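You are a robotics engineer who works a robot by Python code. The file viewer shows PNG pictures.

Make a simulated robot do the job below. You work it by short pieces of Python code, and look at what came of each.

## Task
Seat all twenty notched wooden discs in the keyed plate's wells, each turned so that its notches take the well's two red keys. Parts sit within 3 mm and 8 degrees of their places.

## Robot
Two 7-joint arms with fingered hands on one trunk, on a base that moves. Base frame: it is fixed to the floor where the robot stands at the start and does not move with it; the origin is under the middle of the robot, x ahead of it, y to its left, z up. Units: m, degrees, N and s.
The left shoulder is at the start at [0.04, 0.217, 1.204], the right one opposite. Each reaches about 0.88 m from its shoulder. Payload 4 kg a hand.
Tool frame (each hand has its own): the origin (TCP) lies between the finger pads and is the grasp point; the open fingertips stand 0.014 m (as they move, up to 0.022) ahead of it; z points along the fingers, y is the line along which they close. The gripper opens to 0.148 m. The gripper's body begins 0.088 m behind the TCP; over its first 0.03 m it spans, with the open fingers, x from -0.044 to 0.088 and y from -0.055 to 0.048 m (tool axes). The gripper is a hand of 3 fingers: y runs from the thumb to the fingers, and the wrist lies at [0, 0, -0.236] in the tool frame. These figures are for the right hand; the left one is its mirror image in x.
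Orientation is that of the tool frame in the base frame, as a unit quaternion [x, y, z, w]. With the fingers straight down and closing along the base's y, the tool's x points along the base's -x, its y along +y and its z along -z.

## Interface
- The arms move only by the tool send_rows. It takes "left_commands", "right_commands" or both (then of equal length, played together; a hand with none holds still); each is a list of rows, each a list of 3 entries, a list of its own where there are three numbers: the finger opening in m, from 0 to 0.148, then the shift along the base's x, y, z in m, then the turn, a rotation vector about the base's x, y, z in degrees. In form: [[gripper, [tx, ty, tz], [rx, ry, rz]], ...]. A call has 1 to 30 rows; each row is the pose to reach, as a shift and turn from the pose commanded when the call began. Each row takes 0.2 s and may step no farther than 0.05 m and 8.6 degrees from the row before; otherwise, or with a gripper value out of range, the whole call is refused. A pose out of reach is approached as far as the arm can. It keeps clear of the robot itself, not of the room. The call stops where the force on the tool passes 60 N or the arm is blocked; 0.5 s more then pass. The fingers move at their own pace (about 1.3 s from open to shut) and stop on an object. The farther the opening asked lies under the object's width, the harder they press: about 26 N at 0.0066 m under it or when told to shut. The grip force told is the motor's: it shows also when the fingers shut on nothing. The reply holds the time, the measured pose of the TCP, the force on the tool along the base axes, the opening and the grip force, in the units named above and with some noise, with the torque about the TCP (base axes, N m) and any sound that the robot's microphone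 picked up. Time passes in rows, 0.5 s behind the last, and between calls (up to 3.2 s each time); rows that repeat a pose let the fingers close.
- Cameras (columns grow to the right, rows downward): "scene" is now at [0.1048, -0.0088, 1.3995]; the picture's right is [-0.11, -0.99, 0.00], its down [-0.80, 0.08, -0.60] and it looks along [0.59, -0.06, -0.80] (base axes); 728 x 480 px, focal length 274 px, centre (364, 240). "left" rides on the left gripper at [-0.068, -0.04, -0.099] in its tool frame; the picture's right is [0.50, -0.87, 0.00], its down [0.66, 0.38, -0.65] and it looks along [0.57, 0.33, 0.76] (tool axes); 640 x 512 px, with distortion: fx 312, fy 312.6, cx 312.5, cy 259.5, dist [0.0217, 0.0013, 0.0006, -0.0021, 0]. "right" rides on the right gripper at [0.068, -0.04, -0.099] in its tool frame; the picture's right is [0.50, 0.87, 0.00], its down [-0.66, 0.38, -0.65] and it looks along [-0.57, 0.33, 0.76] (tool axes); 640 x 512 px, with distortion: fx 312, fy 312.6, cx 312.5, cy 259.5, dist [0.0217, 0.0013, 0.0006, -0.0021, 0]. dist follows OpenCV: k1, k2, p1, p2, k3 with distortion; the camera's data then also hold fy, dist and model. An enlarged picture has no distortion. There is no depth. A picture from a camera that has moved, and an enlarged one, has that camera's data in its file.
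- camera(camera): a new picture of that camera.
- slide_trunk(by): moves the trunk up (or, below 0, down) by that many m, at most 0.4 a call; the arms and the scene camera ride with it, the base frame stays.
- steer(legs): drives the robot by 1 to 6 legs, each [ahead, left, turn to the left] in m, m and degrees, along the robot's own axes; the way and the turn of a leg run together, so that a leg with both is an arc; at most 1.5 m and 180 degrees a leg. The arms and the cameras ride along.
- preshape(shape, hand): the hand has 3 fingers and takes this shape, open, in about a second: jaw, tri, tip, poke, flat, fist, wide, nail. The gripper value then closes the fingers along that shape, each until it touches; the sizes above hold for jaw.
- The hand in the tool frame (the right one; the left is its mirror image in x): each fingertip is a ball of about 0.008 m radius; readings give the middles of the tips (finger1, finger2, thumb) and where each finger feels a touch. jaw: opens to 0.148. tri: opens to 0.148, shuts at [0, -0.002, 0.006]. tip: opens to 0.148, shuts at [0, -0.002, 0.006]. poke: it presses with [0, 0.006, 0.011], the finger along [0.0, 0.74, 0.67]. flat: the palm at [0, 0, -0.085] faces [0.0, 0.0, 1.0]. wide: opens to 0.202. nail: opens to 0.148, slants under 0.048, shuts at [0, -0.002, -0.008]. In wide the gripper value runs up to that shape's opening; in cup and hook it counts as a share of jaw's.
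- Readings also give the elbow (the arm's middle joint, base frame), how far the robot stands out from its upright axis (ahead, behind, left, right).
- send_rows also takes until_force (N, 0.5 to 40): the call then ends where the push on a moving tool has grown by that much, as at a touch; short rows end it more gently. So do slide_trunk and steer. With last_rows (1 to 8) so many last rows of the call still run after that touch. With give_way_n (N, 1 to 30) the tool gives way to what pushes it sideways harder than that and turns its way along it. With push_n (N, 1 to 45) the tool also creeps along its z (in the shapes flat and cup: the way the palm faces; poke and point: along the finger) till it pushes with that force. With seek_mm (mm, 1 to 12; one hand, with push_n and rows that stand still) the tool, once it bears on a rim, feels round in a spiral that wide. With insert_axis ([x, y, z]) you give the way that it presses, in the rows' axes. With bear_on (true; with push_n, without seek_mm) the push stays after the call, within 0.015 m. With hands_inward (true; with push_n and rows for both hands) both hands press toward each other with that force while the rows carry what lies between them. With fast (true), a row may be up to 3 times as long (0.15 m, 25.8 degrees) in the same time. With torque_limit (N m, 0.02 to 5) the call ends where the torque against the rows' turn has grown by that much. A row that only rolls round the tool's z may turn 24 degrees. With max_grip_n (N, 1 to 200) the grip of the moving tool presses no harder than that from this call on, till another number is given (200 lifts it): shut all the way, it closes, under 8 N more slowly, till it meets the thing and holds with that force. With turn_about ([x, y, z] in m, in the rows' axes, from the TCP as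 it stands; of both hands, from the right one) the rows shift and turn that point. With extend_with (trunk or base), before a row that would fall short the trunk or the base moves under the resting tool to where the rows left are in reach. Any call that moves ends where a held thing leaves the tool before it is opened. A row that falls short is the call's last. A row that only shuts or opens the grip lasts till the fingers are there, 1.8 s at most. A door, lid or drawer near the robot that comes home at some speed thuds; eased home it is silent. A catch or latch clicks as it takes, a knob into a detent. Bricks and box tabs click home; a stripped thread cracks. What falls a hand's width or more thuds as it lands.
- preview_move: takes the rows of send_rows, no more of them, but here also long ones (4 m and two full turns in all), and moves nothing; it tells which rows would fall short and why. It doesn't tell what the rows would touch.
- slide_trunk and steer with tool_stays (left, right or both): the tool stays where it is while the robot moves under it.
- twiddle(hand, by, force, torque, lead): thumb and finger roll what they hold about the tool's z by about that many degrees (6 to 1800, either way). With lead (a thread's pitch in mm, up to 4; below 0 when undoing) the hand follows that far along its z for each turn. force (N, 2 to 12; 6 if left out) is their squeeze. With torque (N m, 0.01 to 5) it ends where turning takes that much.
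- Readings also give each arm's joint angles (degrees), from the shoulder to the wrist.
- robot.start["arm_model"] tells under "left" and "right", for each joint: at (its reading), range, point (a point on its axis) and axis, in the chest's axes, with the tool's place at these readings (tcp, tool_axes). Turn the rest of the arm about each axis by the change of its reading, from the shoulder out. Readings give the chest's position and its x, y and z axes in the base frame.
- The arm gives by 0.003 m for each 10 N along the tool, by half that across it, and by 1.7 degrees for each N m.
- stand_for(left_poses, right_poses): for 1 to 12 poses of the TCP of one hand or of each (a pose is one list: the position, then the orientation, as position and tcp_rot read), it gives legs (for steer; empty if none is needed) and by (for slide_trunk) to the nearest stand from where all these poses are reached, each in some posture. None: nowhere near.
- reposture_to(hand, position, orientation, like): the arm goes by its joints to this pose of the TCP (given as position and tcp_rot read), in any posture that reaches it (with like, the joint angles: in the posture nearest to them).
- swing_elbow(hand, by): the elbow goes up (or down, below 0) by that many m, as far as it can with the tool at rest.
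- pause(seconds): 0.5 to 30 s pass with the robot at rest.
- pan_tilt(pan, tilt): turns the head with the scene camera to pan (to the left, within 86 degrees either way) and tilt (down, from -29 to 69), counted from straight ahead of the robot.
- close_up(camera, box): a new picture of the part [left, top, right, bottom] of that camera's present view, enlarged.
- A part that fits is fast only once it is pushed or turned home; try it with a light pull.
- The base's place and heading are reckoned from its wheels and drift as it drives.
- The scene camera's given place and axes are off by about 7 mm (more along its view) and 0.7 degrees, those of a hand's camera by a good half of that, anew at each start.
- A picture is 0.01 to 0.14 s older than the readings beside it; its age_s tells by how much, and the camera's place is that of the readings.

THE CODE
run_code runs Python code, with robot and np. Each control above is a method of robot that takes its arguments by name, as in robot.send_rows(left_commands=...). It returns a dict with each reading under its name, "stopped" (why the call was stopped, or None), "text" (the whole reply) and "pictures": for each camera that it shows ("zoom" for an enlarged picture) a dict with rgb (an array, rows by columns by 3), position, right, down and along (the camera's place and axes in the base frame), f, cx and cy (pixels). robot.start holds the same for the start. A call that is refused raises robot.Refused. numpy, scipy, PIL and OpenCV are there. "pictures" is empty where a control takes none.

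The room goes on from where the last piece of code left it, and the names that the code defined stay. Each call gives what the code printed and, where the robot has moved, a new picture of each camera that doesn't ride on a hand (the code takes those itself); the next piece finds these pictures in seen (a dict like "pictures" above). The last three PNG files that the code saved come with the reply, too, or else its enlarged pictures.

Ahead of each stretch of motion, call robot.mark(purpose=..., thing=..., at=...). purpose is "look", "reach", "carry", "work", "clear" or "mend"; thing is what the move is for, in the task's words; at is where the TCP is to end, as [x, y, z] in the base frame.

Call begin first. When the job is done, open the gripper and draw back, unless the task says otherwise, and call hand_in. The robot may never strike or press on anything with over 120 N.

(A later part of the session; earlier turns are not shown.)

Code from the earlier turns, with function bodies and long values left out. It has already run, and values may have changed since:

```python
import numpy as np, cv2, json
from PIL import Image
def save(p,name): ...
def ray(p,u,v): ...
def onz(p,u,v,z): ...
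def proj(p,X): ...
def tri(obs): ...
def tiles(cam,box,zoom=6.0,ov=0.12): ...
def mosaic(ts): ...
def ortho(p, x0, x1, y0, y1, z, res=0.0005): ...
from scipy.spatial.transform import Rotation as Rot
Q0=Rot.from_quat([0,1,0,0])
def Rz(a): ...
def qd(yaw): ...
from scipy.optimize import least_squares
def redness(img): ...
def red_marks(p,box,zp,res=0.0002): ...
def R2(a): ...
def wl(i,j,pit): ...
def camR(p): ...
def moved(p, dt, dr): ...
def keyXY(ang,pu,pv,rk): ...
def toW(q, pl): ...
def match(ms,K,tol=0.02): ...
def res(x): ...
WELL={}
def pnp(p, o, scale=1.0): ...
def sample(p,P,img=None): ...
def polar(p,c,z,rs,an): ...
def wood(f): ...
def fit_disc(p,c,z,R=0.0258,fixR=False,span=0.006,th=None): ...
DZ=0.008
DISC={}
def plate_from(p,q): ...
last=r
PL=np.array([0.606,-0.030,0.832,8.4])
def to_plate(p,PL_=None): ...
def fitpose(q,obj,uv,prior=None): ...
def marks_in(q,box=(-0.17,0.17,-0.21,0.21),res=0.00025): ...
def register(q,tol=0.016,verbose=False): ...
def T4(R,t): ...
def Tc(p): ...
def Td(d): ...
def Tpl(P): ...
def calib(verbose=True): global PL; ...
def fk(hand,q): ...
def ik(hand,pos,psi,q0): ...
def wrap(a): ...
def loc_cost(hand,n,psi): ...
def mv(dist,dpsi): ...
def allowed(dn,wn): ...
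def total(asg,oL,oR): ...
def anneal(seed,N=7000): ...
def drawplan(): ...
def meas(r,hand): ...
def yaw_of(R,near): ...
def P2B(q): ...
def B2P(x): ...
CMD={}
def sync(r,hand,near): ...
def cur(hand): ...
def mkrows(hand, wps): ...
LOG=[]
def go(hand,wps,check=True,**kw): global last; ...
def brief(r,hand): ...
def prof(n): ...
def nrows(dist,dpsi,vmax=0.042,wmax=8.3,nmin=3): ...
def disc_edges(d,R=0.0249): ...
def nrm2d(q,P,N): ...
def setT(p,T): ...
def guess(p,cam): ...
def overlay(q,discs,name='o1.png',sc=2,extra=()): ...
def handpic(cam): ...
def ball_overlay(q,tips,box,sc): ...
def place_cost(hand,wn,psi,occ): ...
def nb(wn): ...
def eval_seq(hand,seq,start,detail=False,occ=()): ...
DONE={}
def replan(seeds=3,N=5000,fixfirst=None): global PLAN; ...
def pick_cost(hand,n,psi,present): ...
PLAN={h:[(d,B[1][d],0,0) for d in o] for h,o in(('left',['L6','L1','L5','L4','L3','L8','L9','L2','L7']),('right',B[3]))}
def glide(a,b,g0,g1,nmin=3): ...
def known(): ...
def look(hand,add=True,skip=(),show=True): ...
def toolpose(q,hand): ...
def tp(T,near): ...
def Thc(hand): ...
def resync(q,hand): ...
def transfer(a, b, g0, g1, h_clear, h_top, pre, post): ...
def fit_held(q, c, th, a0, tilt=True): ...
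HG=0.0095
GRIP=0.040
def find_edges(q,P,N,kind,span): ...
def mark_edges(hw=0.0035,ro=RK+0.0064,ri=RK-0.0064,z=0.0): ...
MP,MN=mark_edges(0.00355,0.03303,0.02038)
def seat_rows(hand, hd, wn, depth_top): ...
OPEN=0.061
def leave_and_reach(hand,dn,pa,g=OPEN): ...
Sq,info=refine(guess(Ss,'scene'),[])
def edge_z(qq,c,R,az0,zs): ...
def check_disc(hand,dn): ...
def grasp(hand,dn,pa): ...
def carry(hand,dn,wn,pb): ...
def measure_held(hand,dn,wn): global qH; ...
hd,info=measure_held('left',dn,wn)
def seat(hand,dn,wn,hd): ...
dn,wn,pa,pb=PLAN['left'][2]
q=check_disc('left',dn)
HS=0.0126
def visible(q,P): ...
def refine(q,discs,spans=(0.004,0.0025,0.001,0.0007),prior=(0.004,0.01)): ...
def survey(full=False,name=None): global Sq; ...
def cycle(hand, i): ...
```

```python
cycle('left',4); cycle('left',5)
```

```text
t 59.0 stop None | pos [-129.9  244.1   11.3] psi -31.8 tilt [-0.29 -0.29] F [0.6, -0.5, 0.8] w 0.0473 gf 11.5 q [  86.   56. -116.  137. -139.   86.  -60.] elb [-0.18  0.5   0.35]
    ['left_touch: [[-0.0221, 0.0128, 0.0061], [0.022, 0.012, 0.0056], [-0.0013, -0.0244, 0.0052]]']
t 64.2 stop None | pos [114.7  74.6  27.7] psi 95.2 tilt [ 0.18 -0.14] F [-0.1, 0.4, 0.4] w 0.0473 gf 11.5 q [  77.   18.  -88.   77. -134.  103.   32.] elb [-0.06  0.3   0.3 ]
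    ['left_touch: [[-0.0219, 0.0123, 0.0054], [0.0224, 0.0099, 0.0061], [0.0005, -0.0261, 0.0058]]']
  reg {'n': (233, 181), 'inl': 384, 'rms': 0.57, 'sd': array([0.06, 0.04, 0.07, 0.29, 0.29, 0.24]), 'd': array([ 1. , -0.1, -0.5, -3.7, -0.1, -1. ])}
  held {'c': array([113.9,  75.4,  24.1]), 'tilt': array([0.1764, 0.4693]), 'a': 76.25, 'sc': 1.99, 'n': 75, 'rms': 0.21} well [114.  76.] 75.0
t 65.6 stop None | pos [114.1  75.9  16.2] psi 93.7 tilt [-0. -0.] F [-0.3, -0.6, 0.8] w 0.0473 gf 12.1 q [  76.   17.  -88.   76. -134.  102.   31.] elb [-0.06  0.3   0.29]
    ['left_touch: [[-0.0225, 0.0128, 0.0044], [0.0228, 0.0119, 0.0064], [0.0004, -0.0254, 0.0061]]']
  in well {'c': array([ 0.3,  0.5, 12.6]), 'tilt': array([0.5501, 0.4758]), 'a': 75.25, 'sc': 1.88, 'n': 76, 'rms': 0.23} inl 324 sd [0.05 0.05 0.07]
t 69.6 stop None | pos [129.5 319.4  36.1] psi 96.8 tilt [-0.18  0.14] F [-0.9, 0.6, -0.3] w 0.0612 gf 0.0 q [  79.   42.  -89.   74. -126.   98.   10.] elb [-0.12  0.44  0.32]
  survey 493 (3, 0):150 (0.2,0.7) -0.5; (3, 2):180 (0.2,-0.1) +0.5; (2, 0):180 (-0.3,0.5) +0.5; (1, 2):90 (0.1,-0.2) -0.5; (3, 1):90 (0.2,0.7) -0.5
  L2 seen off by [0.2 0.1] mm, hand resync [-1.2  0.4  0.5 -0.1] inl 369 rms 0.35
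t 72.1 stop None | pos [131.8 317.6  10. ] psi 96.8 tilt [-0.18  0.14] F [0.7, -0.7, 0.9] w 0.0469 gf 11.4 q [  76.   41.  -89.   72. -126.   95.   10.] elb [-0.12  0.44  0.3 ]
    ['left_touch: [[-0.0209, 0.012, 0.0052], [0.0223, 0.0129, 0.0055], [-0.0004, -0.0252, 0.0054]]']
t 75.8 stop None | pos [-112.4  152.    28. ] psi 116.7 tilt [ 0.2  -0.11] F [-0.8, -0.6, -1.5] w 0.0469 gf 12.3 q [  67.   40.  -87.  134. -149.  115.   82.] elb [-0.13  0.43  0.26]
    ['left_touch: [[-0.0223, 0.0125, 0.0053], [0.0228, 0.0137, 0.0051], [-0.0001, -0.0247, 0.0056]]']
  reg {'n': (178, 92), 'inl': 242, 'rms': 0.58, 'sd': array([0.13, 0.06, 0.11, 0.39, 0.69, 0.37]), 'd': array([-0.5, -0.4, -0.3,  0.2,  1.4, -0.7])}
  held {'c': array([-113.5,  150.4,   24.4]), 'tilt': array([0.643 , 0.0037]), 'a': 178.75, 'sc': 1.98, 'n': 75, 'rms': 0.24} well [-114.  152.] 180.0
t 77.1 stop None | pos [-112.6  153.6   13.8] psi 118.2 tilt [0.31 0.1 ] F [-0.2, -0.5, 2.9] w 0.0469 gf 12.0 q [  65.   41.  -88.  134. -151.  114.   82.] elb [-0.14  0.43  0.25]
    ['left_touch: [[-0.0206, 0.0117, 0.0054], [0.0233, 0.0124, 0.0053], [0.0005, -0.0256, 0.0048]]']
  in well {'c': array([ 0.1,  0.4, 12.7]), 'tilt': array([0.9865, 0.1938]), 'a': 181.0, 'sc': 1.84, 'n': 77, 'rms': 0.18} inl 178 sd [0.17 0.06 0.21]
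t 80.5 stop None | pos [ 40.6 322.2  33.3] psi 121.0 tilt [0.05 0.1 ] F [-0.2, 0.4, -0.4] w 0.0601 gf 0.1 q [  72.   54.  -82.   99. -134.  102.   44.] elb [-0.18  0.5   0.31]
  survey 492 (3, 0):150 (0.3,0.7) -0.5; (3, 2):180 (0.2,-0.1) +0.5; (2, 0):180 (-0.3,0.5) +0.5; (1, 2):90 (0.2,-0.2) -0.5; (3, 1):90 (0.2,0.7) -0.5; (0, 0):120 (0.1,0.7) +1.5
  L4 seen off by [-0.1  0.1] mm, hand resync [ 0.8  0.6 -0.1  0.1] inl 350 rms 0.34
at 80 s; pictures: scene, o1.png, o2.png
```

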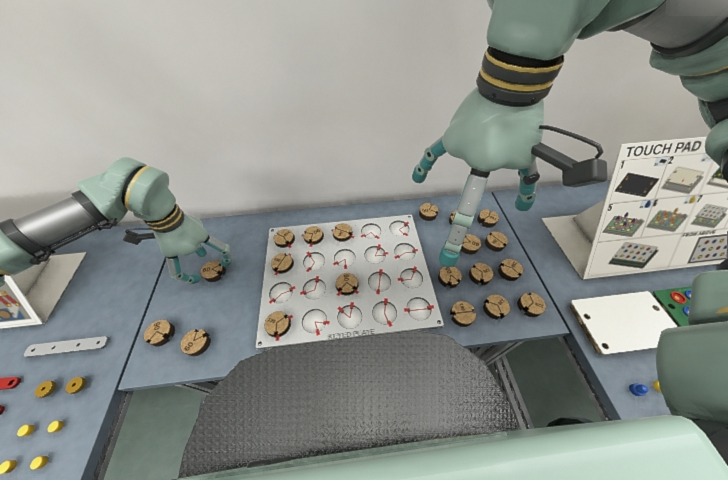

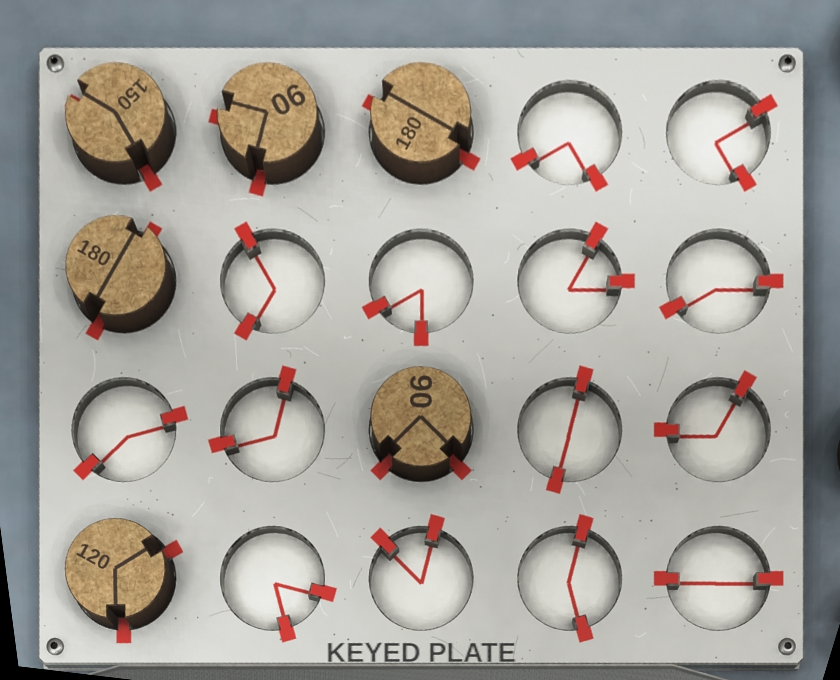

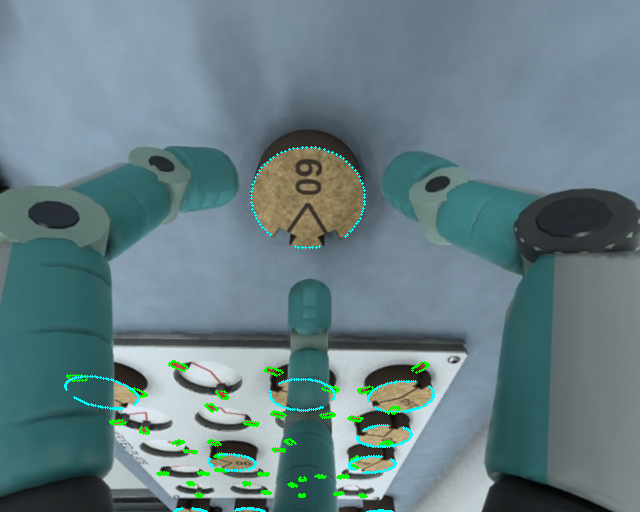

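```python
for dn_,wn_,pa_,pb_ in PLAN['left'][6:]:
    rows=mkrows('left',[[*WELL[wn_]['q'],0.058,pb_,0.05],[*WELL[wn_]['q'],0.013,pb_,0.05]])
    print(wn_,robot.preview_move(left_commands=rows)['text'].split('\n')[0])
cycle('left',6)
```

```text
(0, 1) every row is in reach
(0, 2) every row is in reach
(3, 3) every row is in reach
t 83.0 stop None | pos [ 40.2 320.6   9.6] psi 121.0 tilt [0.05 0.1 ] F [-0.4, -0.3, 0.2] w 0.0455 gf 11.9 q [  69.   54.  -82.   98. -134.   99.   45.] elb [-0.18  0.49  0.29]
    ['left_touch: [[-0.0217, 0.0132, 0.0066], [0.0227, 0.0127, 0.0056], [-0.0002, -0.0243, 0.0048]]']
Traceback (most recent call last):
  File "code38", line 5, in <module>
    cycle('left',6)
    ~~~~~^^^^^^^^^^
  File "code35", line 44, in cycle
    grasp(hand,dn,pa); carry(hand,dn,wn,pb); hd,info=measure_held(hand,dn,wn);
    ~~~~~^^^^^^^^^^^^
  File "code33", line 26, in grasp
    if r['stopped'] or not 0.046<r[hand+'_gripper_width']<0.052 or len(r.get(hand+'_touch',[]))<3: raise RuntimeError('grasp: '+r['text'])
                                                                                                   ^^^^^^^^^^^^^^^^^^^^^^^^^^^^^^^^^^^^^^^
RuntimeError: grasp: t: 83.0
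left_position: [0.6007, 0.2933, 0.842]
left_tcp_rot: [0.904, -0.428, -0.001, 0.0]
left_contact_force: [-0.4, -0.3, 0.2]
left_wrist_torque: [-0.05, -0.01, 0.01]
left_gripper_width: 0.0455
left_grasp_force: 11.9
left_shape: jaw
left_fingertips: [[-0.0258, 0.0144, 0.0063], [0.0278, 0.016, 0.0056], [0.0006, -0.0297, 0.0042]]
left_touch: [[-0.0217, 0.0132, 0.0066], [0.0227, 0.0127, 0.0056], [-0.0002, -0.0243, 0.0048]]
left_joint angles: [69.1, 53.5, -82.4, 98.2, -134.2, 99.2, 45.3]
left_elbow: [0.357, 0.434, 1.1244]
right_position: [0.5302, -0.2114, 1.1383]
right_tcp_rot: [-0.072, 0.997, 0.0, -0.002]
right_contact_force: [-0.5, 0.1, -0.7]
right_wrist_torque: [0.01, 0.04, 0.02]
right_gripper_width: 0.1481
right_grasp_force: 0.1
right_shape: jaw
right_fingertips: [[0.0707, 0.0402, 0.006], [-0.071, 0.0414, 0.0061], [0.0002, -0.0821, 0.0058]]
right_joint angles: [102.9, 40.6, -68.3, 127.7, -113.8, 135.8, 132.2]
right_elbow: [0.5505, -0.4738, 1.2821]
left joints allow a turn about the tool's z of: [230.0, -150.0]
trunk travel left (down, up): [-0.375, 0.131]
robot x, y, heading: [0.1689, -0.094, 8.5]
stands out: [0.552, 0.276, 0.564, 0.506]
chest position: [0.1714, -0.0927, 1.2049]
chest axes: [[0.9893, 0.1455, -0.0043], [-0.1455, 0.9894, -0.0006], [0.0041, 0.0012, 1.0]]
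head pan, tilt: [-6.0, 53.0]
at 83 s; pictures: scene
```

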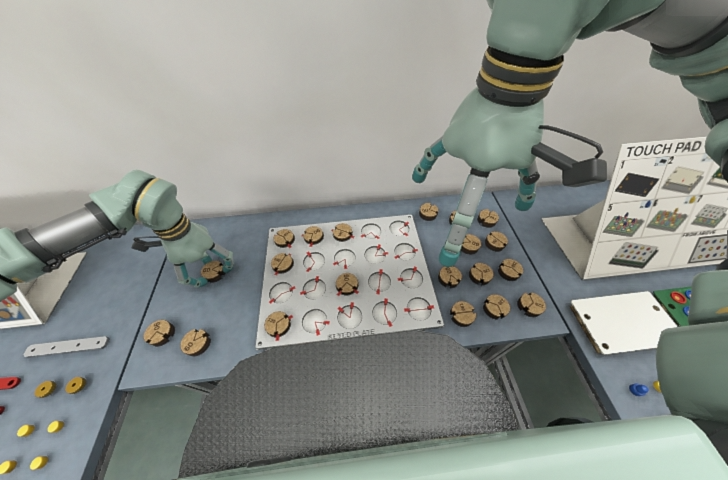

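```python
p,q,info=look('left',add=False,skip=['L4']); print(fit_held(q,np.r_[DISC['L4']['q'],DZ],60,DISC['L4']['a']),DISC['L4'])
save(robot.close_up(camera='left',box=[180,100,450,330])['pictures']['zoom'],'o1.png')
```

```text
reg {'n': (60, 72), 'inl': 127, 'rms': 0.27, 'sd': array([0.68, 0.21, 0.38, 1.55, 1.08, 2.33]), 'd': array([-0.4,  1.3,  0. ,  0.3, -1.2,  1.5])}
{'c': array([0.0386, 0.3187, 0.0082]), 'tilt': array([0.6868, 0.5725]), 'a': 239.75, 'sc': 1.82, 'n': 85, 'rms': 0.19} {'q': array([0.04, 0.32]), 'a': 240.0, 'th': 60, 'z': 0.008}
at 83 s; pictures: o1.png
```

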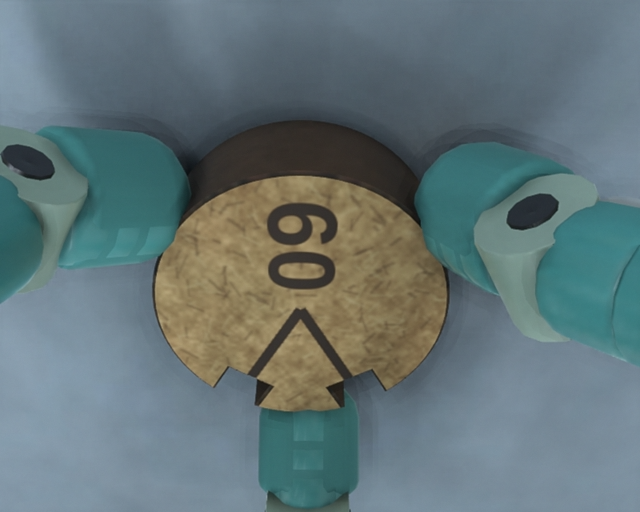

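```python
def grasp(hand,dn,pa):
    D=DISC[dn]['q']; g=CMD[hand]['g']; h0=cur(hand)[2]
    wps=[[*D,h,pa,g] for h in np.linspace(h0,HG,6)[1:]]+[[*D,HG,pa,GRIP]]
    r=go(hand,wps,until_force=4,max_grip_n=12); brief(r,hand)
    if r['stopped'] or not 0.043<r[hand+'_gripper_width']<0.053 or len(r.get(hand+'_touch',[]))<3: raise RuntimeError('grasp: '+r['text'])
def cycle(hand,i,held=False):
    dn,wn,pa,pb=PLAN[hand][i]
    if not held: grasp(hand,dn,pa)
    carry(hand,dn,wn,pb); hd,info=measure_held(hand,dn,wn)
    if info['inl']<50 or np.max(info['sd'][:3])>0.5: raise RuntimeError('poor registration')
    seat(hand,dn,wn,hd)
    if i+1<len(PLAN[hand]):
        dn,wn,pa,pb=PLAN[hand][i+1]; leave_and_reach(hand,dn,pa); survey(name='o1.png'); calib(False); q=check_disc(hand,dn); overlay(q,known(),sc=1,name='o2.png')
cycle('left',6,held=True); cycle('left',7)
```

```text
t 86.0 stop None | pos [-114.6   75.1   27.7] psi 75.9 tilt [-0.16  0.01] F [0.5, 0.1, -0.9] w 0.0456 gf 12.2 q [  73.   27.  -94.  129. -145.  111.   53.] elb [-0.08  0.35  0.27]
    ['left_touch: [[-0.0221, 0.013, 0.006], [0.023, 0.0124, 0.0052], [0.0, -0.0234, 0.005]]']
  reg {'n': (46, 67), 'inl': 94, 'rms': 0.53, 'sd': array([0.18, 0.11, 0.08, 0.68, 1.04, 0.48]), 'd': array([ 1.5, -0.3,  0.6, -3.8,  1. ,  1.8])}
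  held {'c': array([-116.2,   74.8,   26.5]), 'tilt': array([ 0.2664, -0.1186]), 'a': 194.5, 'sc': 1.86, 'n': 81, 'rms': 0.27} well [-114.   76.] 195.0
t 87.8 stop stopped in row 5 (left hand): the force on the tool changed by as much as was asked; the commanded pose now lies on the row's line, as far along as the tool got | pos [-111.8   76.6   14.3] psi 76.4 tilt [-0.15  0.33] F [0.4, 0.1, 2.1] w 0.0458 gf 11.9 q [  71.   27.  -94.  128. -147.  110.   53.] elb [-0.09  0.35  0.26]
    ['left_touch: [[-0.0228, 0.0126, 0.0067], [0.0232, 0.0131, 0.0052], [-0.0003, -0.0246, 0.005]]']
  in well {'c': array([-0.2, -0.7, 13.5]), 'tilt': array([0.9783, 0.0897]), 'a': 195.25, 'sc': 1.76, 'n': 84, 'rms': 0.18} inl 106 sd [0.13 0.06 0.05]
t 91.2 stop None | pos [-130.1  319.5   34. ] psi 57.9 tilt [-0.   -0.41] F [0.1, -0.2, 0.7] w 0.0613 gf 0.1 q [  77.   72.  -98.  136. -137.   94.    6.] elb [-0.27  0.56  0.34]
  survey 486 (3, 0):150 (0.2,0.7) -0.5; (3, 2):180 (0.2,-0.1) +0.5; (2, 0):180 (-0.3,0.4) +0.5; (1, 2):90 (0.2,-0.2) -0.5; (3, 1):90 (0.2,0.7) -0.5; (0, 0):120 (0.1,0.7) +1.5; (0, 1):60 (-0.2,-0.0) +1.5
  L8 seen off by [-0.3 -0.3] mm, hand resync [0.3 1.  0.7 0.1] inl 107 rms 0.22
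t 93.8 stop None | pos [-128.9  319.4   10.2] psi 58.0 tilt [-0.   -0.41] F [-0.2, -0.1, 0.3] w 0.0477 gf 12.0 q [  73.   71.  -99.  134. -140.   91.    8.] elb [-0.27  0.55  0.33]
    ['left_touch: [[-0.0216, 0.0131, 0.0042], [0.0219, 0.0114, 0.0052], [0.0001, -0.0245, 0.0052]]']
t 97.7 stop None | pos [-113.7   -0.3   26.1] psi 107.6 tilt [0.57 0.05] F [0.3, -0.7, -0.6] w 0.0476 gf 11.7 q [  70.   13.  -91.  121. -149.  118.   85.] elb [-0.06  0.27  0.25]
    ['left_touch: [[-0.0215, 0.0124, 0.0039], [0.0221, 0.0115, 0.005], [-0.0003, -0.0248, 0.0054]]']
  reg {'n': (136, 121), 'inl': 206, 'rms': 0.55, 'sd': array([0.11, 0.04, 0.08, 0.33, 0.77, 0.26]), 'd': array([-0.7,  0.8, -0.4, -0.5, -1.8,  0.1])}
  held {'c': array([-113.9,   -0.5,   24.8]), 'tilt': array([0.7188, 0.1991]), 'a': 345.5, 'sc': 1.93, 'n': 74, 'rms': 0.2} well [-114.    0.] 345.0
t 99.1 stop None | pos [-113.5    0.1   16. ] psi 107.1 tilt [0.57 0.05] F [0.4, 0.1, 2.7] w 0.0476 gf 11.8 q [  69.   14.  -92.  120. -150.  116.   84.] elb [-0.07  0.27  0.24]
    ['left_touch: [[-0.022, 0.0128, 0.0048], [0.0226, 0.0117, 0.0047], [-0.0001, -0.0256, 0.0048]]']
  in well {'c': array([-0.2,  0.4, 12.8]), 'tilt': array([ 0.7333, -0.0734]), 'a': 345.0, 'sc': 1.8, 'n': 75, 'rms': 0.15} inl 161 sd [0.12 0.04 0.07]
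t 103.8 stop None | pos [-98.9 401.4  32.2] psi 159.9 tilt [0.61 0.28] F [0.5, -0.4, -0.4] w 0.0616 gf 0.0 q [  57.   78.  -74.  123. -134.   97.   85.] elb [-0.32  0.57  0.33]
  survey 482 (3, 0):150 (0.2,0.7) -0.5; (3, 2):180 (0.2,-0.1) +0.5; (2, 0):180 (-0.3,0.4) +0.5; (1, 2):90 (0.2,-0.2) -0.5; (3, 1):90 (0.2,0.7) -0.5; (0, 0):120 (0.1,0.7) +1.0; (0, 1):60 (-0.2,-0.0) +1.5; (0, 2):60 (-0.0,0.6) +0.0
  L7 seen off by [0.7 0.1] mm, hand resync [ 0.5 -0.7 -0.7 -0. ] inl 160 rms 0.29
at 104 s; pictures: scene, o1.png, o2.png
```

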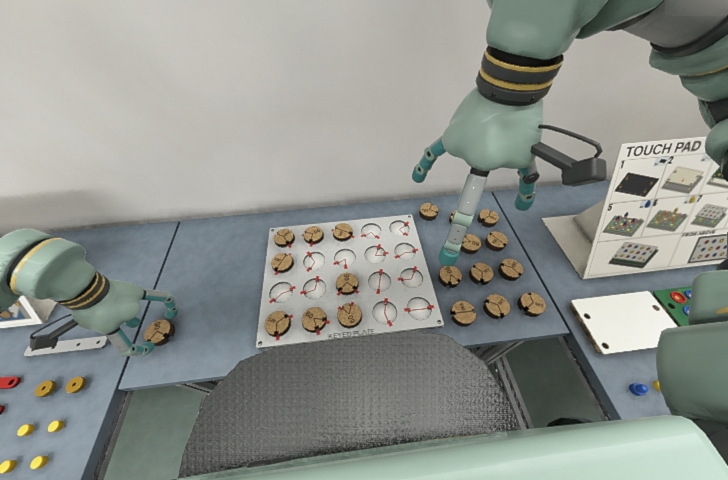

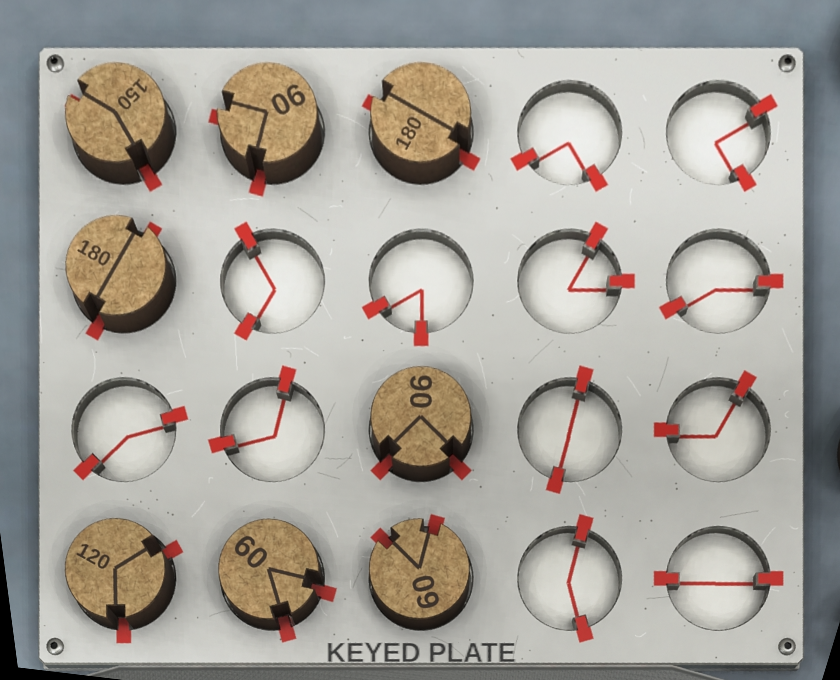

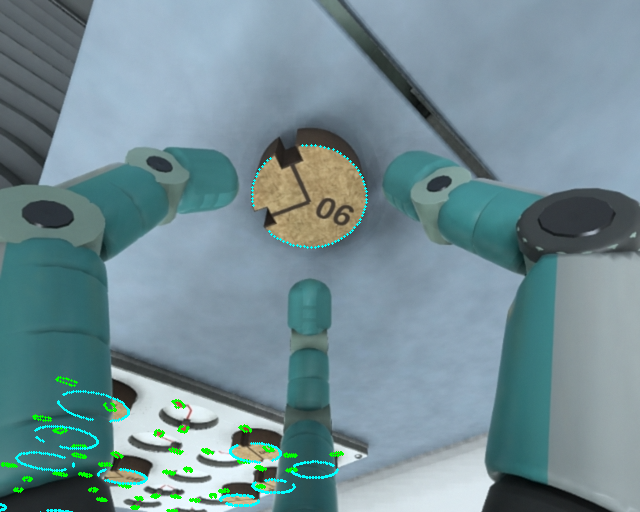

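```python
def go(hand,wps,check=True,**kw):
    global last
    rows=mkrows(hand,wps)
    if check:
        t=robot.preview_move(**{hand+'_commands':rows})['text']
        if 'every row is in reach' not in t: raise RuntimeError(t)
    r=robot.send_rows(**{hand+'_commands':rows},**kw); last=r; w=wps[-1]
    CMD[hand]=dict(p=P2B(w[:3]),R=Rz(w[3]+PL[3])*Q0,yaw=w[3]+PL[3],g=w[4])
    if r['stopped']:
        if abs(wps[0][3]-w[3])<0.01: CMD[hand]['p']=meas(r,hand)[0]
        else: sync(r,hand,w[3]+PL[3]); CMD[hand]['g']=w[4]
    LOG.append((hand,wps,r['text']))
    return r
CMD['left']['R']=Rot.from_rotvec(np.radians([0.45,-0.1,0]))*CMD['left']['R']
cycle('left',8); save(robot.close_up(camera='left',box=[120,60,520,380])['pictures']['zoom'],'o1.png'); calib()
```

```text
t 106.4 stop None | pos [-101.7  401.8    9.6] psi 159.9 tilt [-0.18  0.48] F [-0.4, 0.2, 0.6] w 0.0473 gf 11.9 q [  54.   78.  -74.  121. -134.   93.   86.] elb [-0.32  0.57  0.31]
    ['left_touch: [[-0.0213, 0.0126, 0.0046], [0.0232, 0.0132, 0.005], [0.0008, -0.0235, 0.0055]]']
t 111.4 stop None | pos [114.  -76.   26.2] psi 128.5 tilt [-0.06  0.15] F [-0.5, 0.5, -0.8] w 0.047 gf 12.3 q [  77.   -6.  -86.   54. -137.  104.   65.] elb [-0.06  0.15  0.29]
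    ['left_touch: [[-0.0204, 0.0134, 0.0049], [0.024, 0.0126, 0.0056], [0.0004, -0.0231, 0.0054]]']
  reg {'n': (74, 126), 'inl': 180, 'rms': 0.44, 'sd': array([0.09, 0.05, 0.12, 0.47, 0.64, 0.25]), 'd': array([-0.5,  1.3, -0.4,  1.1, -0.1,  0.6])}
  held {'c': array([114.2, -78.8,  25.7]), 'tilt': array([0.8344, 0.2057]), 'a': 120.25, 'sc': 1.91, 'n': 72, 'rms': 0.26} well [114. -76.] 120.0
t 113.0 stop None | pos [114.  -73.7  13.5] psi 128.2 tilt [-0.02  0.26] F [-0.5, -0.4, 2.6] w 0.0471 gf 12.0 q [  75.   -6.  -86.   53. -137.  103.   65.] elb [-0.06  0.15  0.28]
    ['left_touch: [[-0.021, 0.0118, 0.0054], [0.0241, 0.0138, 0.0073], [0.001, -0.0242, 0.0047]]']
  in well {'c': array([-0.1,  0.4, 13. ]), 'tilt': array([0.6292, 0.0359]), 'a': 119.75, 'sc': 1.8, 'n': 80, 'rms': 0.23} inl 137 sd [0.09 0.04 0.13]
PL [ 0.6074 -0.0297  0.8324  8.3092] +- [0.0003 0.0002 0.0019 0.0484]
left [1.7 3.2 8.8] [ 0.04 -0.23 -0.53]
right [-1.9 -1.   2.5] [ 0.05  0.09 -0.17]
scene [ 7.5 -6.8  0.1] [-0.19 -0.51  1.02]
at 113 s; pictures: scene, o1.png
```

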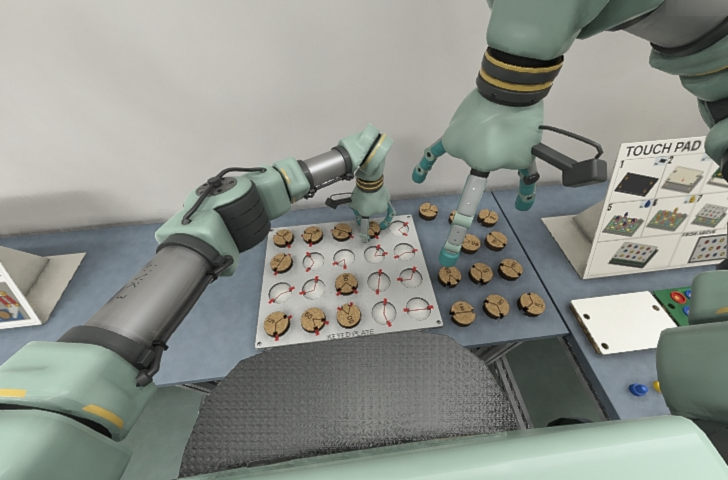

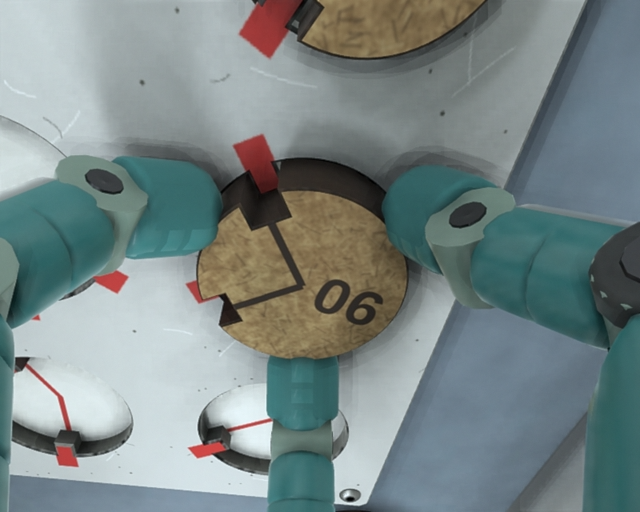

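```python
def go2(wl_,wr_):
    global last
    rl,rr=mkrows('left',wl_),mkrows('right',wr_)
    t=robot.preview_move(left_commands=rl,right_commands=rr)['text']
    if 'short' in t: raise RuntimeError(t)
    r=robot.send_rows(left_commands=rl,right_commands=rr); last=r
    for hand,w in(('left',wl_[-1]),('right',wr_[-1])):
        CMD[hand]=dict(p=P2B(w[:3]),R=Rz(w[3]+PL[3])*Q0,yaw=w[3]+PL[3],g=w[4])
        if r['stopped']: sync(r,hand,w[3]+PL[3])
    return r
# right hand: take its pose from its own camera picture
pr=robot.camera(camera='right')['pictures']['right']; qr,info=refine(guess(pr,'right'),known()); print(info); print(resync(qr,'right'),cur('right'))
dn,wn,pa,pb=PLAN['right'][0]
a=cur('left'); b=np.array([-0.02,0.37,0.20,120.]); n=15
wl_=[[*a,0.058],[a[0],a[1],a[2]+0.008,a[3],0.058],[a[0],a[1],a[2]+0.024,a[3],0.058]]
for t in prof(n):
    x=a+(b-a)*t; x[2]=a[2]+0.024+(b[2]-a[2]-0.024)*(1-(1-t)**1.8); wl_.append([*x,0.058+0.09*t])
a=cur('right'); b=np.r_[DISC[dn]['q'],0.036,pa]; wr_=[[*a,0.148]]
for t in prof(n+2):
    th_=1-(1-t)**1.5; wr_.append([a[0]+(b[0]-a[0])*th_,a[1]+(b[1]-a[1])*th_,a[2]+(b[2]-a[2])*t,a[3]+(b[3]-a[3])*th_,0.148+(OPEN-0.148)*min(1,t*1.6)])
print(np.linalg.norm(np.diff(np.array(wl_)[:,:3],axis=0),axis=1).max(),np.linalg.norm(np.diff(np.array(wr_)[:,:3],axis=0),axis=1).max())
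robot.mark(purpose='reach',thing='notched wooden disc 150',at=P2B(np.r_[DISC[dn]['q'],HG]).tolist())
r=go2(wl_,wr_); brief(r,'left'); brief(r,'right')
survey(full=True,name='o1.png')
q=check_disc('right',dn); print(calib()[-2:]); overlay(q,known(),sc=1,name='o2.png')
pt,Rt=meas(last,'right'); T=toolpose(q,'right'); tips=np.array([(T@np.r_[t,1])[:3] for t in last['right_fingertips']]); print(tips,tips.mean(0),DISC[dn])
Image.fromarray(ball_overlay(q,tips,[120,110,520,360],3)).save('o3.png')
```

```text
{'n': (502, 1048), 'inl': 1527, 'rms': 0.22, 'sd': array([0.18, 0.14, 0.1 , 0.28, 0.43, 0.14]), 'd': array([-0.5,  1.1, -0. ,  0.1, -1.3,  0.2])}
(array([-0.0011,  0.001 ,  0.0009, -0.0268]), array([0.1306, 0.0746])) [-0.105  -0.1687  0.3051 -0.0749]
0.03980853719777693 0.0342220211076298
t 117.9 stop None | pos [-20.8 370.8 201.9] psi 120.0 tilt [0.25 0.26] F [0.3, 0.3, 0.6] w 0.1475 gf 0.0 q [  98.   67.  -87.  112. -126.  122.   33.] elb [-0.24  0.54  0.4 ]
t 117.9 stop None | pos [ 119.6 -398.6   37.9] psi 1.0 tilt [-0.1  -0.12] F [-0.4, -0.6, 0.6] w 0.0604 gf 0.1 q [  78.   50.  -86.   72. -126.   99.   81.] elb [-0.15 -0.48  0.32]
  survey 470 (3, 0):150 (0.2,0.7) -0.5; (3, 2):180 (0.3,-0.1) +0.5; (2, 0):180 (-0.3,0.5) +0.5; (1, 2):90 (0.2,-0.2) -0.5; (3, 1):90 (0.2,0.7) -0.5; (0, 0):120 (0.1,0.7) +1.0; (0, 1):60 (-0.2,-0.0) +1.5; (0, 2):60 (-0.0,0.6) +0.0; (3, 3):90 (-0.2,0.6) +0.0
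  R3 seen off by [ 0.1 -0.1] mm, hand resync [-0.   1.4  1.2 -0. ] inl 300 rms 0.21
PL [ 0.6074 -0.0297  0.8323  8.3188] +- [0.0003 0.0002 0.0019 0.046 ]
left [1.7 3.2 8.9] [ 0.04 -0.23 -0.54]
right [-1.6 -1.   2.1] [ 0.03  0.03 -0.24]
scene [ 7.5 -6.8  0.2] [-0.19 -0.51  1.02]
[[ 0.2277  1.2347  0.5351 -0.0579 -0.0329  0.0187]
 [-0.4269  0.0084  0.496   0.0303  0.0856  0.078 ]]
[[ 0.085  -0.379   0.0305]
 [ 0.151  -0.3777  0.0306]
 [ 0.1189 -0.4362  0.0309]] [ 0.1183 -0.3976  0.0307] {'q': array([ 0.1179, -0.3987]), 'a': 327.5, 'th': 150, 'z': 0.008}
at 118 s; pictures: scene, o1.png, o2.png, o3.png
```

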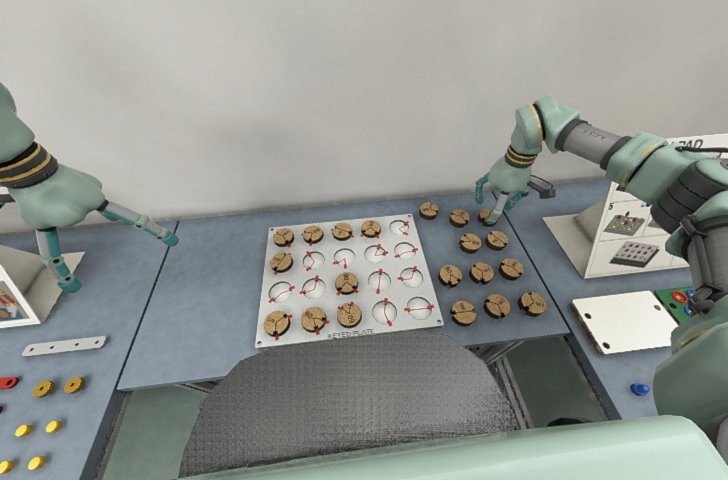

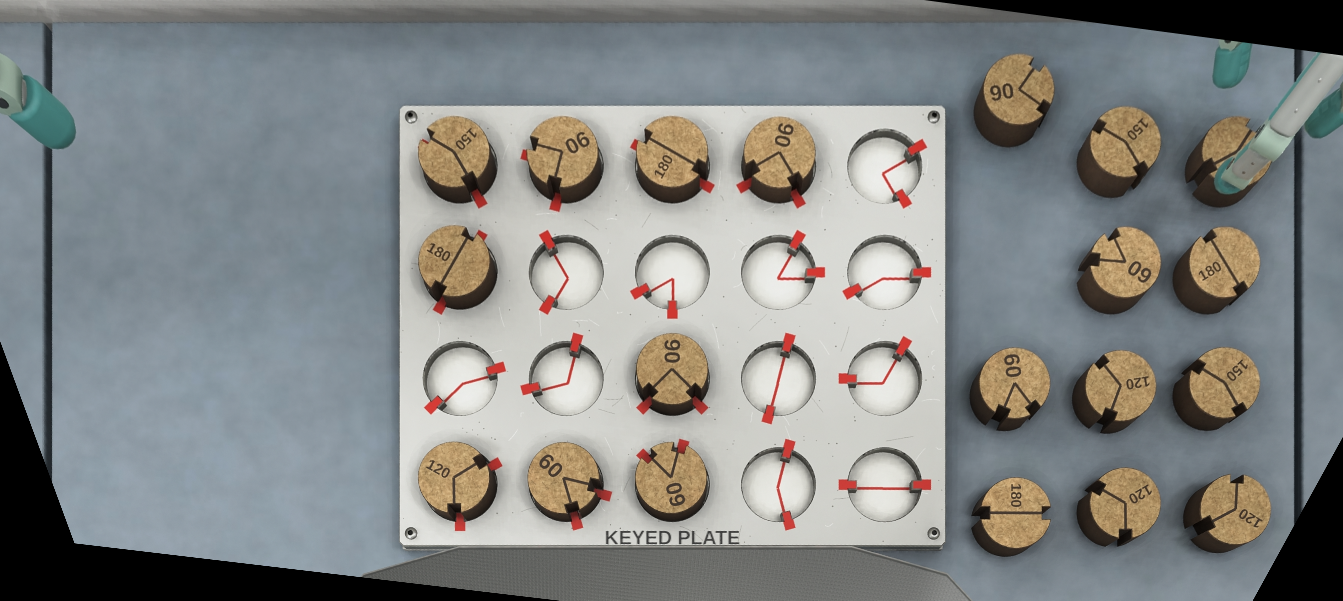

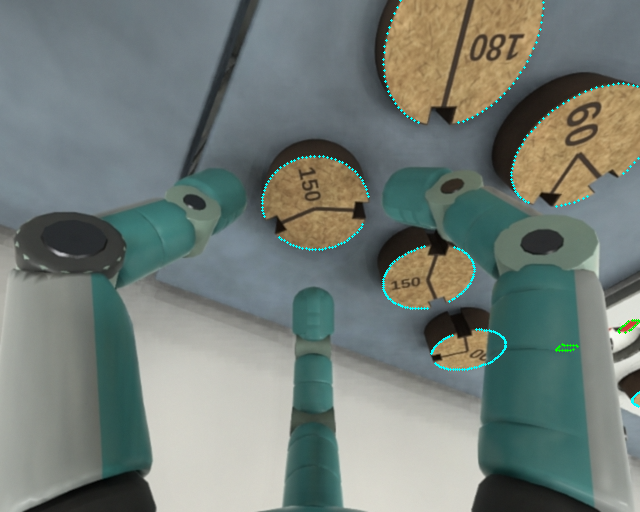

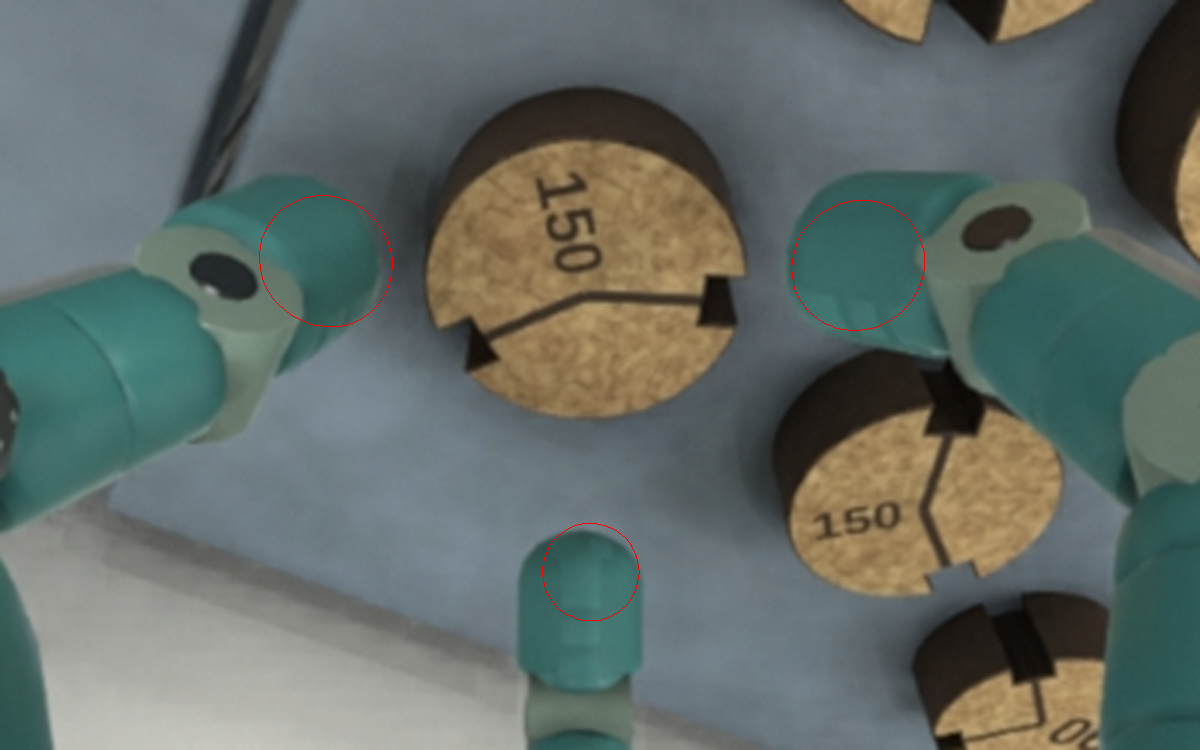

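```python
resync(q,'right'); cycle('right',0)
```

```text
t 120.7 stop None | pos [ 119.1 -400.2   10.1] psi 1.0 tilt [-0.1  -0.12] F [0.4, -0.2, 0.2] w 0.049 gf 11.9 q [  74.   49.  -85.   70. -126.   95.   81.] elb [-0.15 -0.47  0.3 ]
    ['right_touch: [[0.0224, 0.0128, 0.0051], [-0.0209, 0.0118, 0.0046], [-0.0002, -0.0258, 0.005]]']
t 126.8 stop None | pos [  38.1 -154.5   26.7] psi 153.5 tilt [0.24 0.08] F [0.0, 0.7, -0.9] w 0.0489 gf 12.2 q [  86.   34. -104.  102. -123.   89.  -20.] elb [-0.09 -0.39  0.34]
    ['right_touch: [[0.0223, 0.0132, 0.005], [-0.0206, 0.0133, 0.0048], [0.0, -0.0245, 0.0045]]']
  reg {'n': (171, 229), 'inl': 355, 'rms': 0.5, 'sd': array([0.04, 0.08, 0.08, 0.29, 0.35, 0.23]), 'd': array([-0.7, -1.4, -2. , -1.6,  0.7, -0.4])}
  held {'c': array([  37.4, -154.7,   24.5]), 'tilt': array([ 0.0175, -0.2033]), 'a': 121.0, 'sc': 1.9, 'n': 79, 'rms': 0.37} well [  38. -152.] 120.0
t 128.2 stop None | pos [  37.5 -150.9   14.5] psi 152.5 tilt [0.15 0.21] F [-1.4, -0.5, 1.0] w 0.0483 gf 12.0 q [  85.   33. -104.  101. -124.   88.  -19.] elb [-0.09 -0.39  0.34]
    ['right_touch: [[0.0221, 0.013, 0.0051], [-0.0215, 0.0125, 0.0048], [0.0008, -0.0256, 0.0051]]']
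  in well {'c': array([ 0.2, -0.1, 12.4]), 'tilt': array([ 0.1253, -0.1908]), 'a': 120.0, 'sc': 1.8, 'n': 76, 'rms': 0.22} inl 310 sd [0.04 0.06 0.07]
t 132.4 stop None | pos [  40.3 -389.8   33.6] psi 148.1 tilt [0.27 0.18] F [-0.6, -0.2, -0.2] w 0.0613 gf 0.0 q [  90.   59. -109.   94. -116.   84.  -48.] elb [-0.2  -0.52  0.36]
  survey 459 (3, 0):150 (0.2,0.7) -0.5; (3, 2):180 (0.2,-0.1) +0.5; (2, 0):180 (-0.3,0.5) +0.5; (1, 2):90 (0.1,-0.2) -0.5; (3, 1):90 (0.2,0.7) -0.5; (0, 0):120 (0.1,0.7) +1.0; (0, 1):60 (-0.2,-0.0) +1.5; (0, 2):60 (-0.0,0.6) +0.0; (3, 3):90 (-0.2,0.6) +0.0; (2, 4):150 (0.7,-0.0) +0.5
  R5 seen off by [ 0. -0.] mm, hand resync [ 1.1 -2.4 -0.5  0.2] inl 388 rms 0.2
at 132 s; pictures: scene, o1.png, o2.png
```

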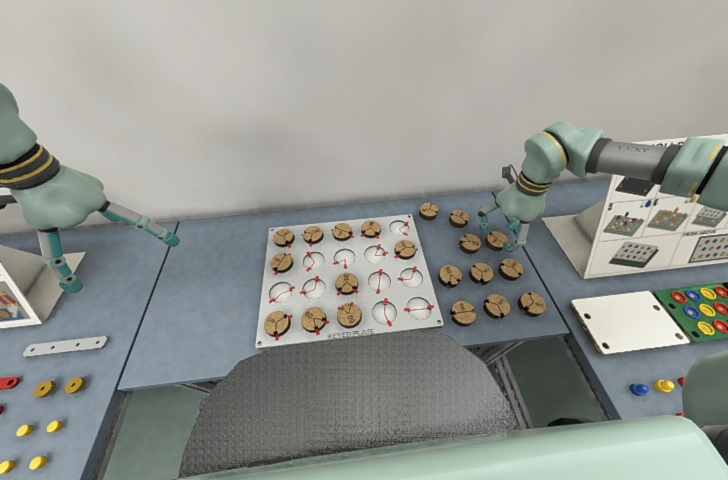

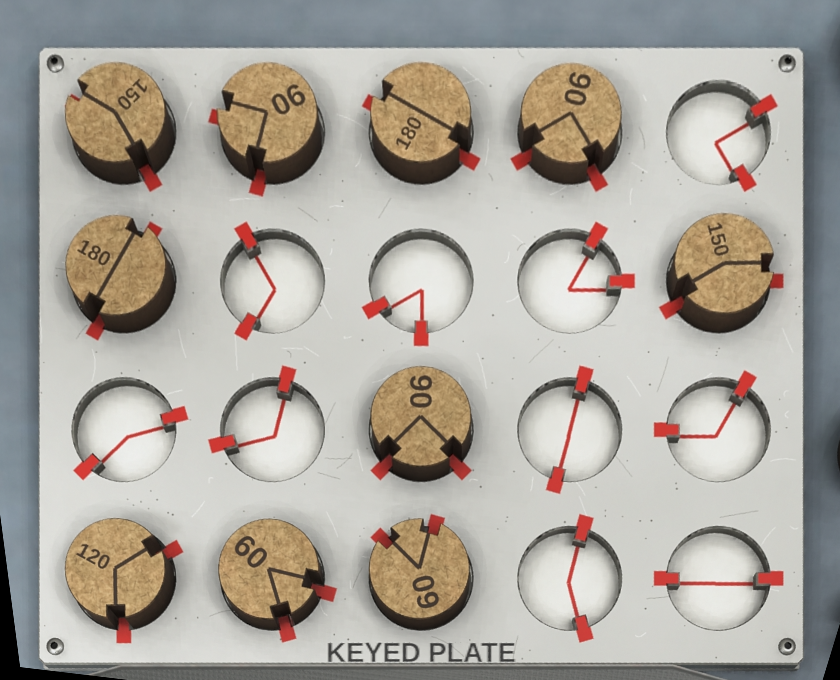

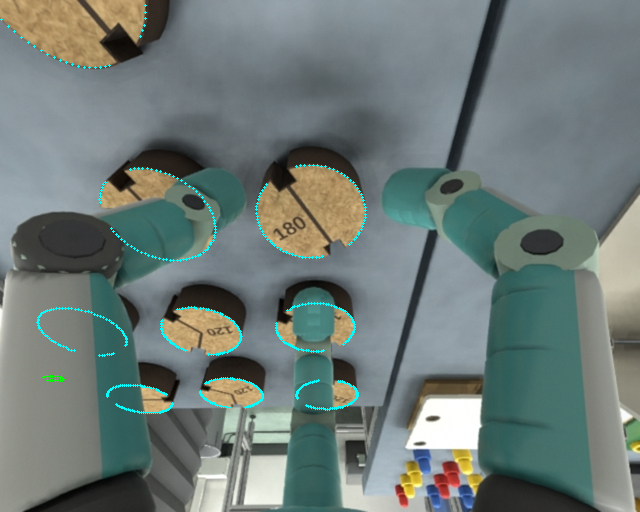

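```python
print(calib()[-3:]); cycle('right',1); cycle('right',2)
```

```text
PL [ 0.6073 -0.0295  0.8326  8.2981] +- [0.0002 0.0002 0.0019 0.032 ]
left [1.7 3.3 8.5] [ 0.04 -0.24 -0.52]
right [-0.8 -1.1  2.3] [-0.    0.04 -0.2 ]
scene [ 7.2 -6.8 -0.2] [-0.19 -0.5   1.03]
[[ 0.0099 -0.233   0.9949  0.003   0.1112  0.101 ]
 [-0.4794  0.2417 -1.6556  0.0212 -0.0286 -0.0521]
 [-0.4176  0.3317  0.7225  0.0385 -0.025  -0.0011]]
t 135.0 stop None | pos [  39.1 -390.6   10.9] psi 147.7 tilt [ 0.2  -0.16] F [0.6, -0.3, 0.8] w 0.049 gf 12.3 q [  87.   59. -108.   94. -116.   81.  -46.] elb [-0.19 -0.52  0.35]
    ['right_touch: [[0.0207, 0.0129, 0.0047], [-0.0217, 0.0113, 0.0052], [0.0003, -0.0259, 0.005]]']
t 138.8 stop None | pos [-37.6 -75.3  26.4] psi 101.8 tilt [0.32 0.06] F [-0.5, 0.0, -0.1] w 0.0485 gf 11.7 q [  79.   26.  -97.  115. -135.  100.   47.] elb [-0.07 -0.35  0.31]
    ['right_touch: [[0.0213, 0.0127, 0.0044], [-0.0218, 0.0117, 0.0042], [0.0, -0.0266, 0.0052]]']
  reg {'n': (153, 246), 'inl': 363, 'rms': 0.54, 'sd': array([0.09, 0.06, 0.09, 0.32, 0.55, 0.29]), 'd': array([ 1.4, -0.4,  0.6, -3.5,  0.5, -1.5])}
  held {'c': array([-38.3, -75.1,  24.3]), 'tilt': array([-0.0455,  0.4495]), 'a': 344.0, 'sc': 1.89, 'n': 73, 'rms': 0.23} well [-38. -76.] 345.0
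t 140.1 stop None | pos [-38.1 -77.6  14.8] psi 103.0 tilt [0.13 0.19] F [-0.3, 0.4, 1.1] w 0.0488 gf 12.2 q [  78.   26.  -98.  114. -136.   98.   46.] elb [-0.08 -0.35  0.3 ]
    ['right_touch: [[0.0207, 0.012, 0.0046], [-0.0221, 0.0123, 0.0052], [-0.0007, -0.0259, 0.0059]]']
  in well {'c': array([ 0. , -0.2, 12.8]), 'tilt': array([-0.599,  0.346]), 'a': 345.0, 'sc': 1.81, 'n': 75, 'rms': 0.18} inl 305 sd [0.1  0.07 0.09]
t 143.8 stop None | pos [ -44.7 -240.4   34.7] psi 96.8 tilt [-0.09  0.07] F [0.4, 0.0, -0.5] w 0.0629 gf 0.0 q [  80.   53.  -98.  122. -132.   95.   35.] elb [-0.16 -0.49  0.33]
  survey 453 (3, 0):150 (0.2,0.7) -0.5; (3, 2):180 (0.2,-0.1) +0.5; (2, 0):180 (-0.3,0.5) +0.5; (1, 2):90 (0.1,-0.2) -0.5; (3, 1):90 (0.2,0.7) -0.5; (0, 0):120 (0.1,0.7) +1.5; (0, 1):60 (-0.2,-0.0) +1.5; (0, 2):60 (-0.0,0.6) +0.0; (3, 3):90 (-0.2,0.6) +0.0; (2, 4):150 (0.7,-0.0) +0.5; (1, 3):180 (-0.0,-0.6) +0.0
  R6 seen off by [ 0.2 -0. ] mm, hand resync [-1.8  0.5  1.3 -0.1] inl 460 rms 0.29
t 146.4 stop None | pos [ -44.  -241.6    8.3] psi 96.8 tilt [-0.09  0.07] F [-0.2, 0.1, 0.0] w 0.0501 gf 12.4 q [  77.   52.  -99.  120. -134.   93.   36.] elb [-0.17 -0.48  0.32]
    ['right_touch: [[0.0212, 0.0131, 0.0057], [-0.0207, 0.0119, 0.0048], [0.0, -0.0257, 0.0051]]']
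t 150.1 stop None | pos [40.4 -1.2 27. ] psi 60.1 tilt [-0.03 -0.16] F [0.1, -0.2, 0.3] w 0.049 gf 11.6 q [  77.   12.  -91.   90. -136.  104.   75.] elb [-0.05 -0.27  0.29]
    ['right_touch: [[0.022, 0.0127, 0.0044], [-0.0208, 0.0121, 0.0039], [-0.0005, -0.0251, 0.0052]]']
  reg {'n': (207, 325), 'inl': 477, 'rms': 0.63, 'sd': array([0.07, 0.04, 0.06, 0.29, 0.28, 0.2 ]), 'd': array([ 1.2, -0.1,  0.1, -1.2,  1.1,  0.5])}
  held {'c': array([39.5, -0.8, 24.9]), 'tilt': array([-1.0359,  0.3466]), 'a': 119.75, 'sc': 1.91, 'n': 83, 'rms': 0.26} well [38.  0.] 120.0
t 151.5 stop None | pos [38.1  1.6 13.4] psi 60.1 tilt [-0.03 -0.16] F [-0.6, -0.2, 1.6] w 0.0491 gf 12.5 q [  75.   12.  -92.   89. -137.  103.   76.] elb [-0.05 -0.26  0.29]
    ['right_touch: [[0.0222, 0.0121, 0.005], [-0.0212, 0.0129, 0.0064], [-0.0012, -0.0267, 0.0054]]']
  in well {'c': array([ 0.2,  0.2, 12.3]), 'tilt': array([-0.7099,  0.2068]), 'a': 119.5, 'sc': 1.77, 'n': 80, 'rms': 0.2} inl 432 sd [0.06 0.03 0.05]
t 155.9 stop None | pos [ -47.  -317.    32.7] psi 52.0 tilt [ 0.06 -0.1 ] F [-0.1, 0.6, 0.0] w 0.0611 gf 0.1 q [  74.   64.  -90.  120. -133.   97.   66.] elb [-0.22 -0.53  0.32]
  survey 440 (3, 0):150 (0.2,0.6) -0.5; (3, 2):180 (0.2,-0.1) +0.5; (2, 0):180 (-0.3,0.5) +0.5; (1, 2):90 (0.2,-0.2) -0.5; (3, 1):90 (0.2,0.7) -0.5; (0, 0):120 (0.1,0.7) +1.0; (0, 1):60 (-0.2,-0.0) +1.5; (0, 2):60 (-0.0,0.6) +0.0; (3, 3):90 (-0.2,0.6) +0.0; (2, 4):150 (0.7,-0.0) +0.5; (1, 3):180 (-0.0,-0.6) +0.0; (2, 2):60 (0.1,-0.5) +0.0
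  R7 seen off by [ 0.1 -0.1] mm, hand resync [-0.4  0.9 -0.7  0.1] inl 456 rms 0.3
at 156 s; pictures: scene, o1.png, o2.png
```

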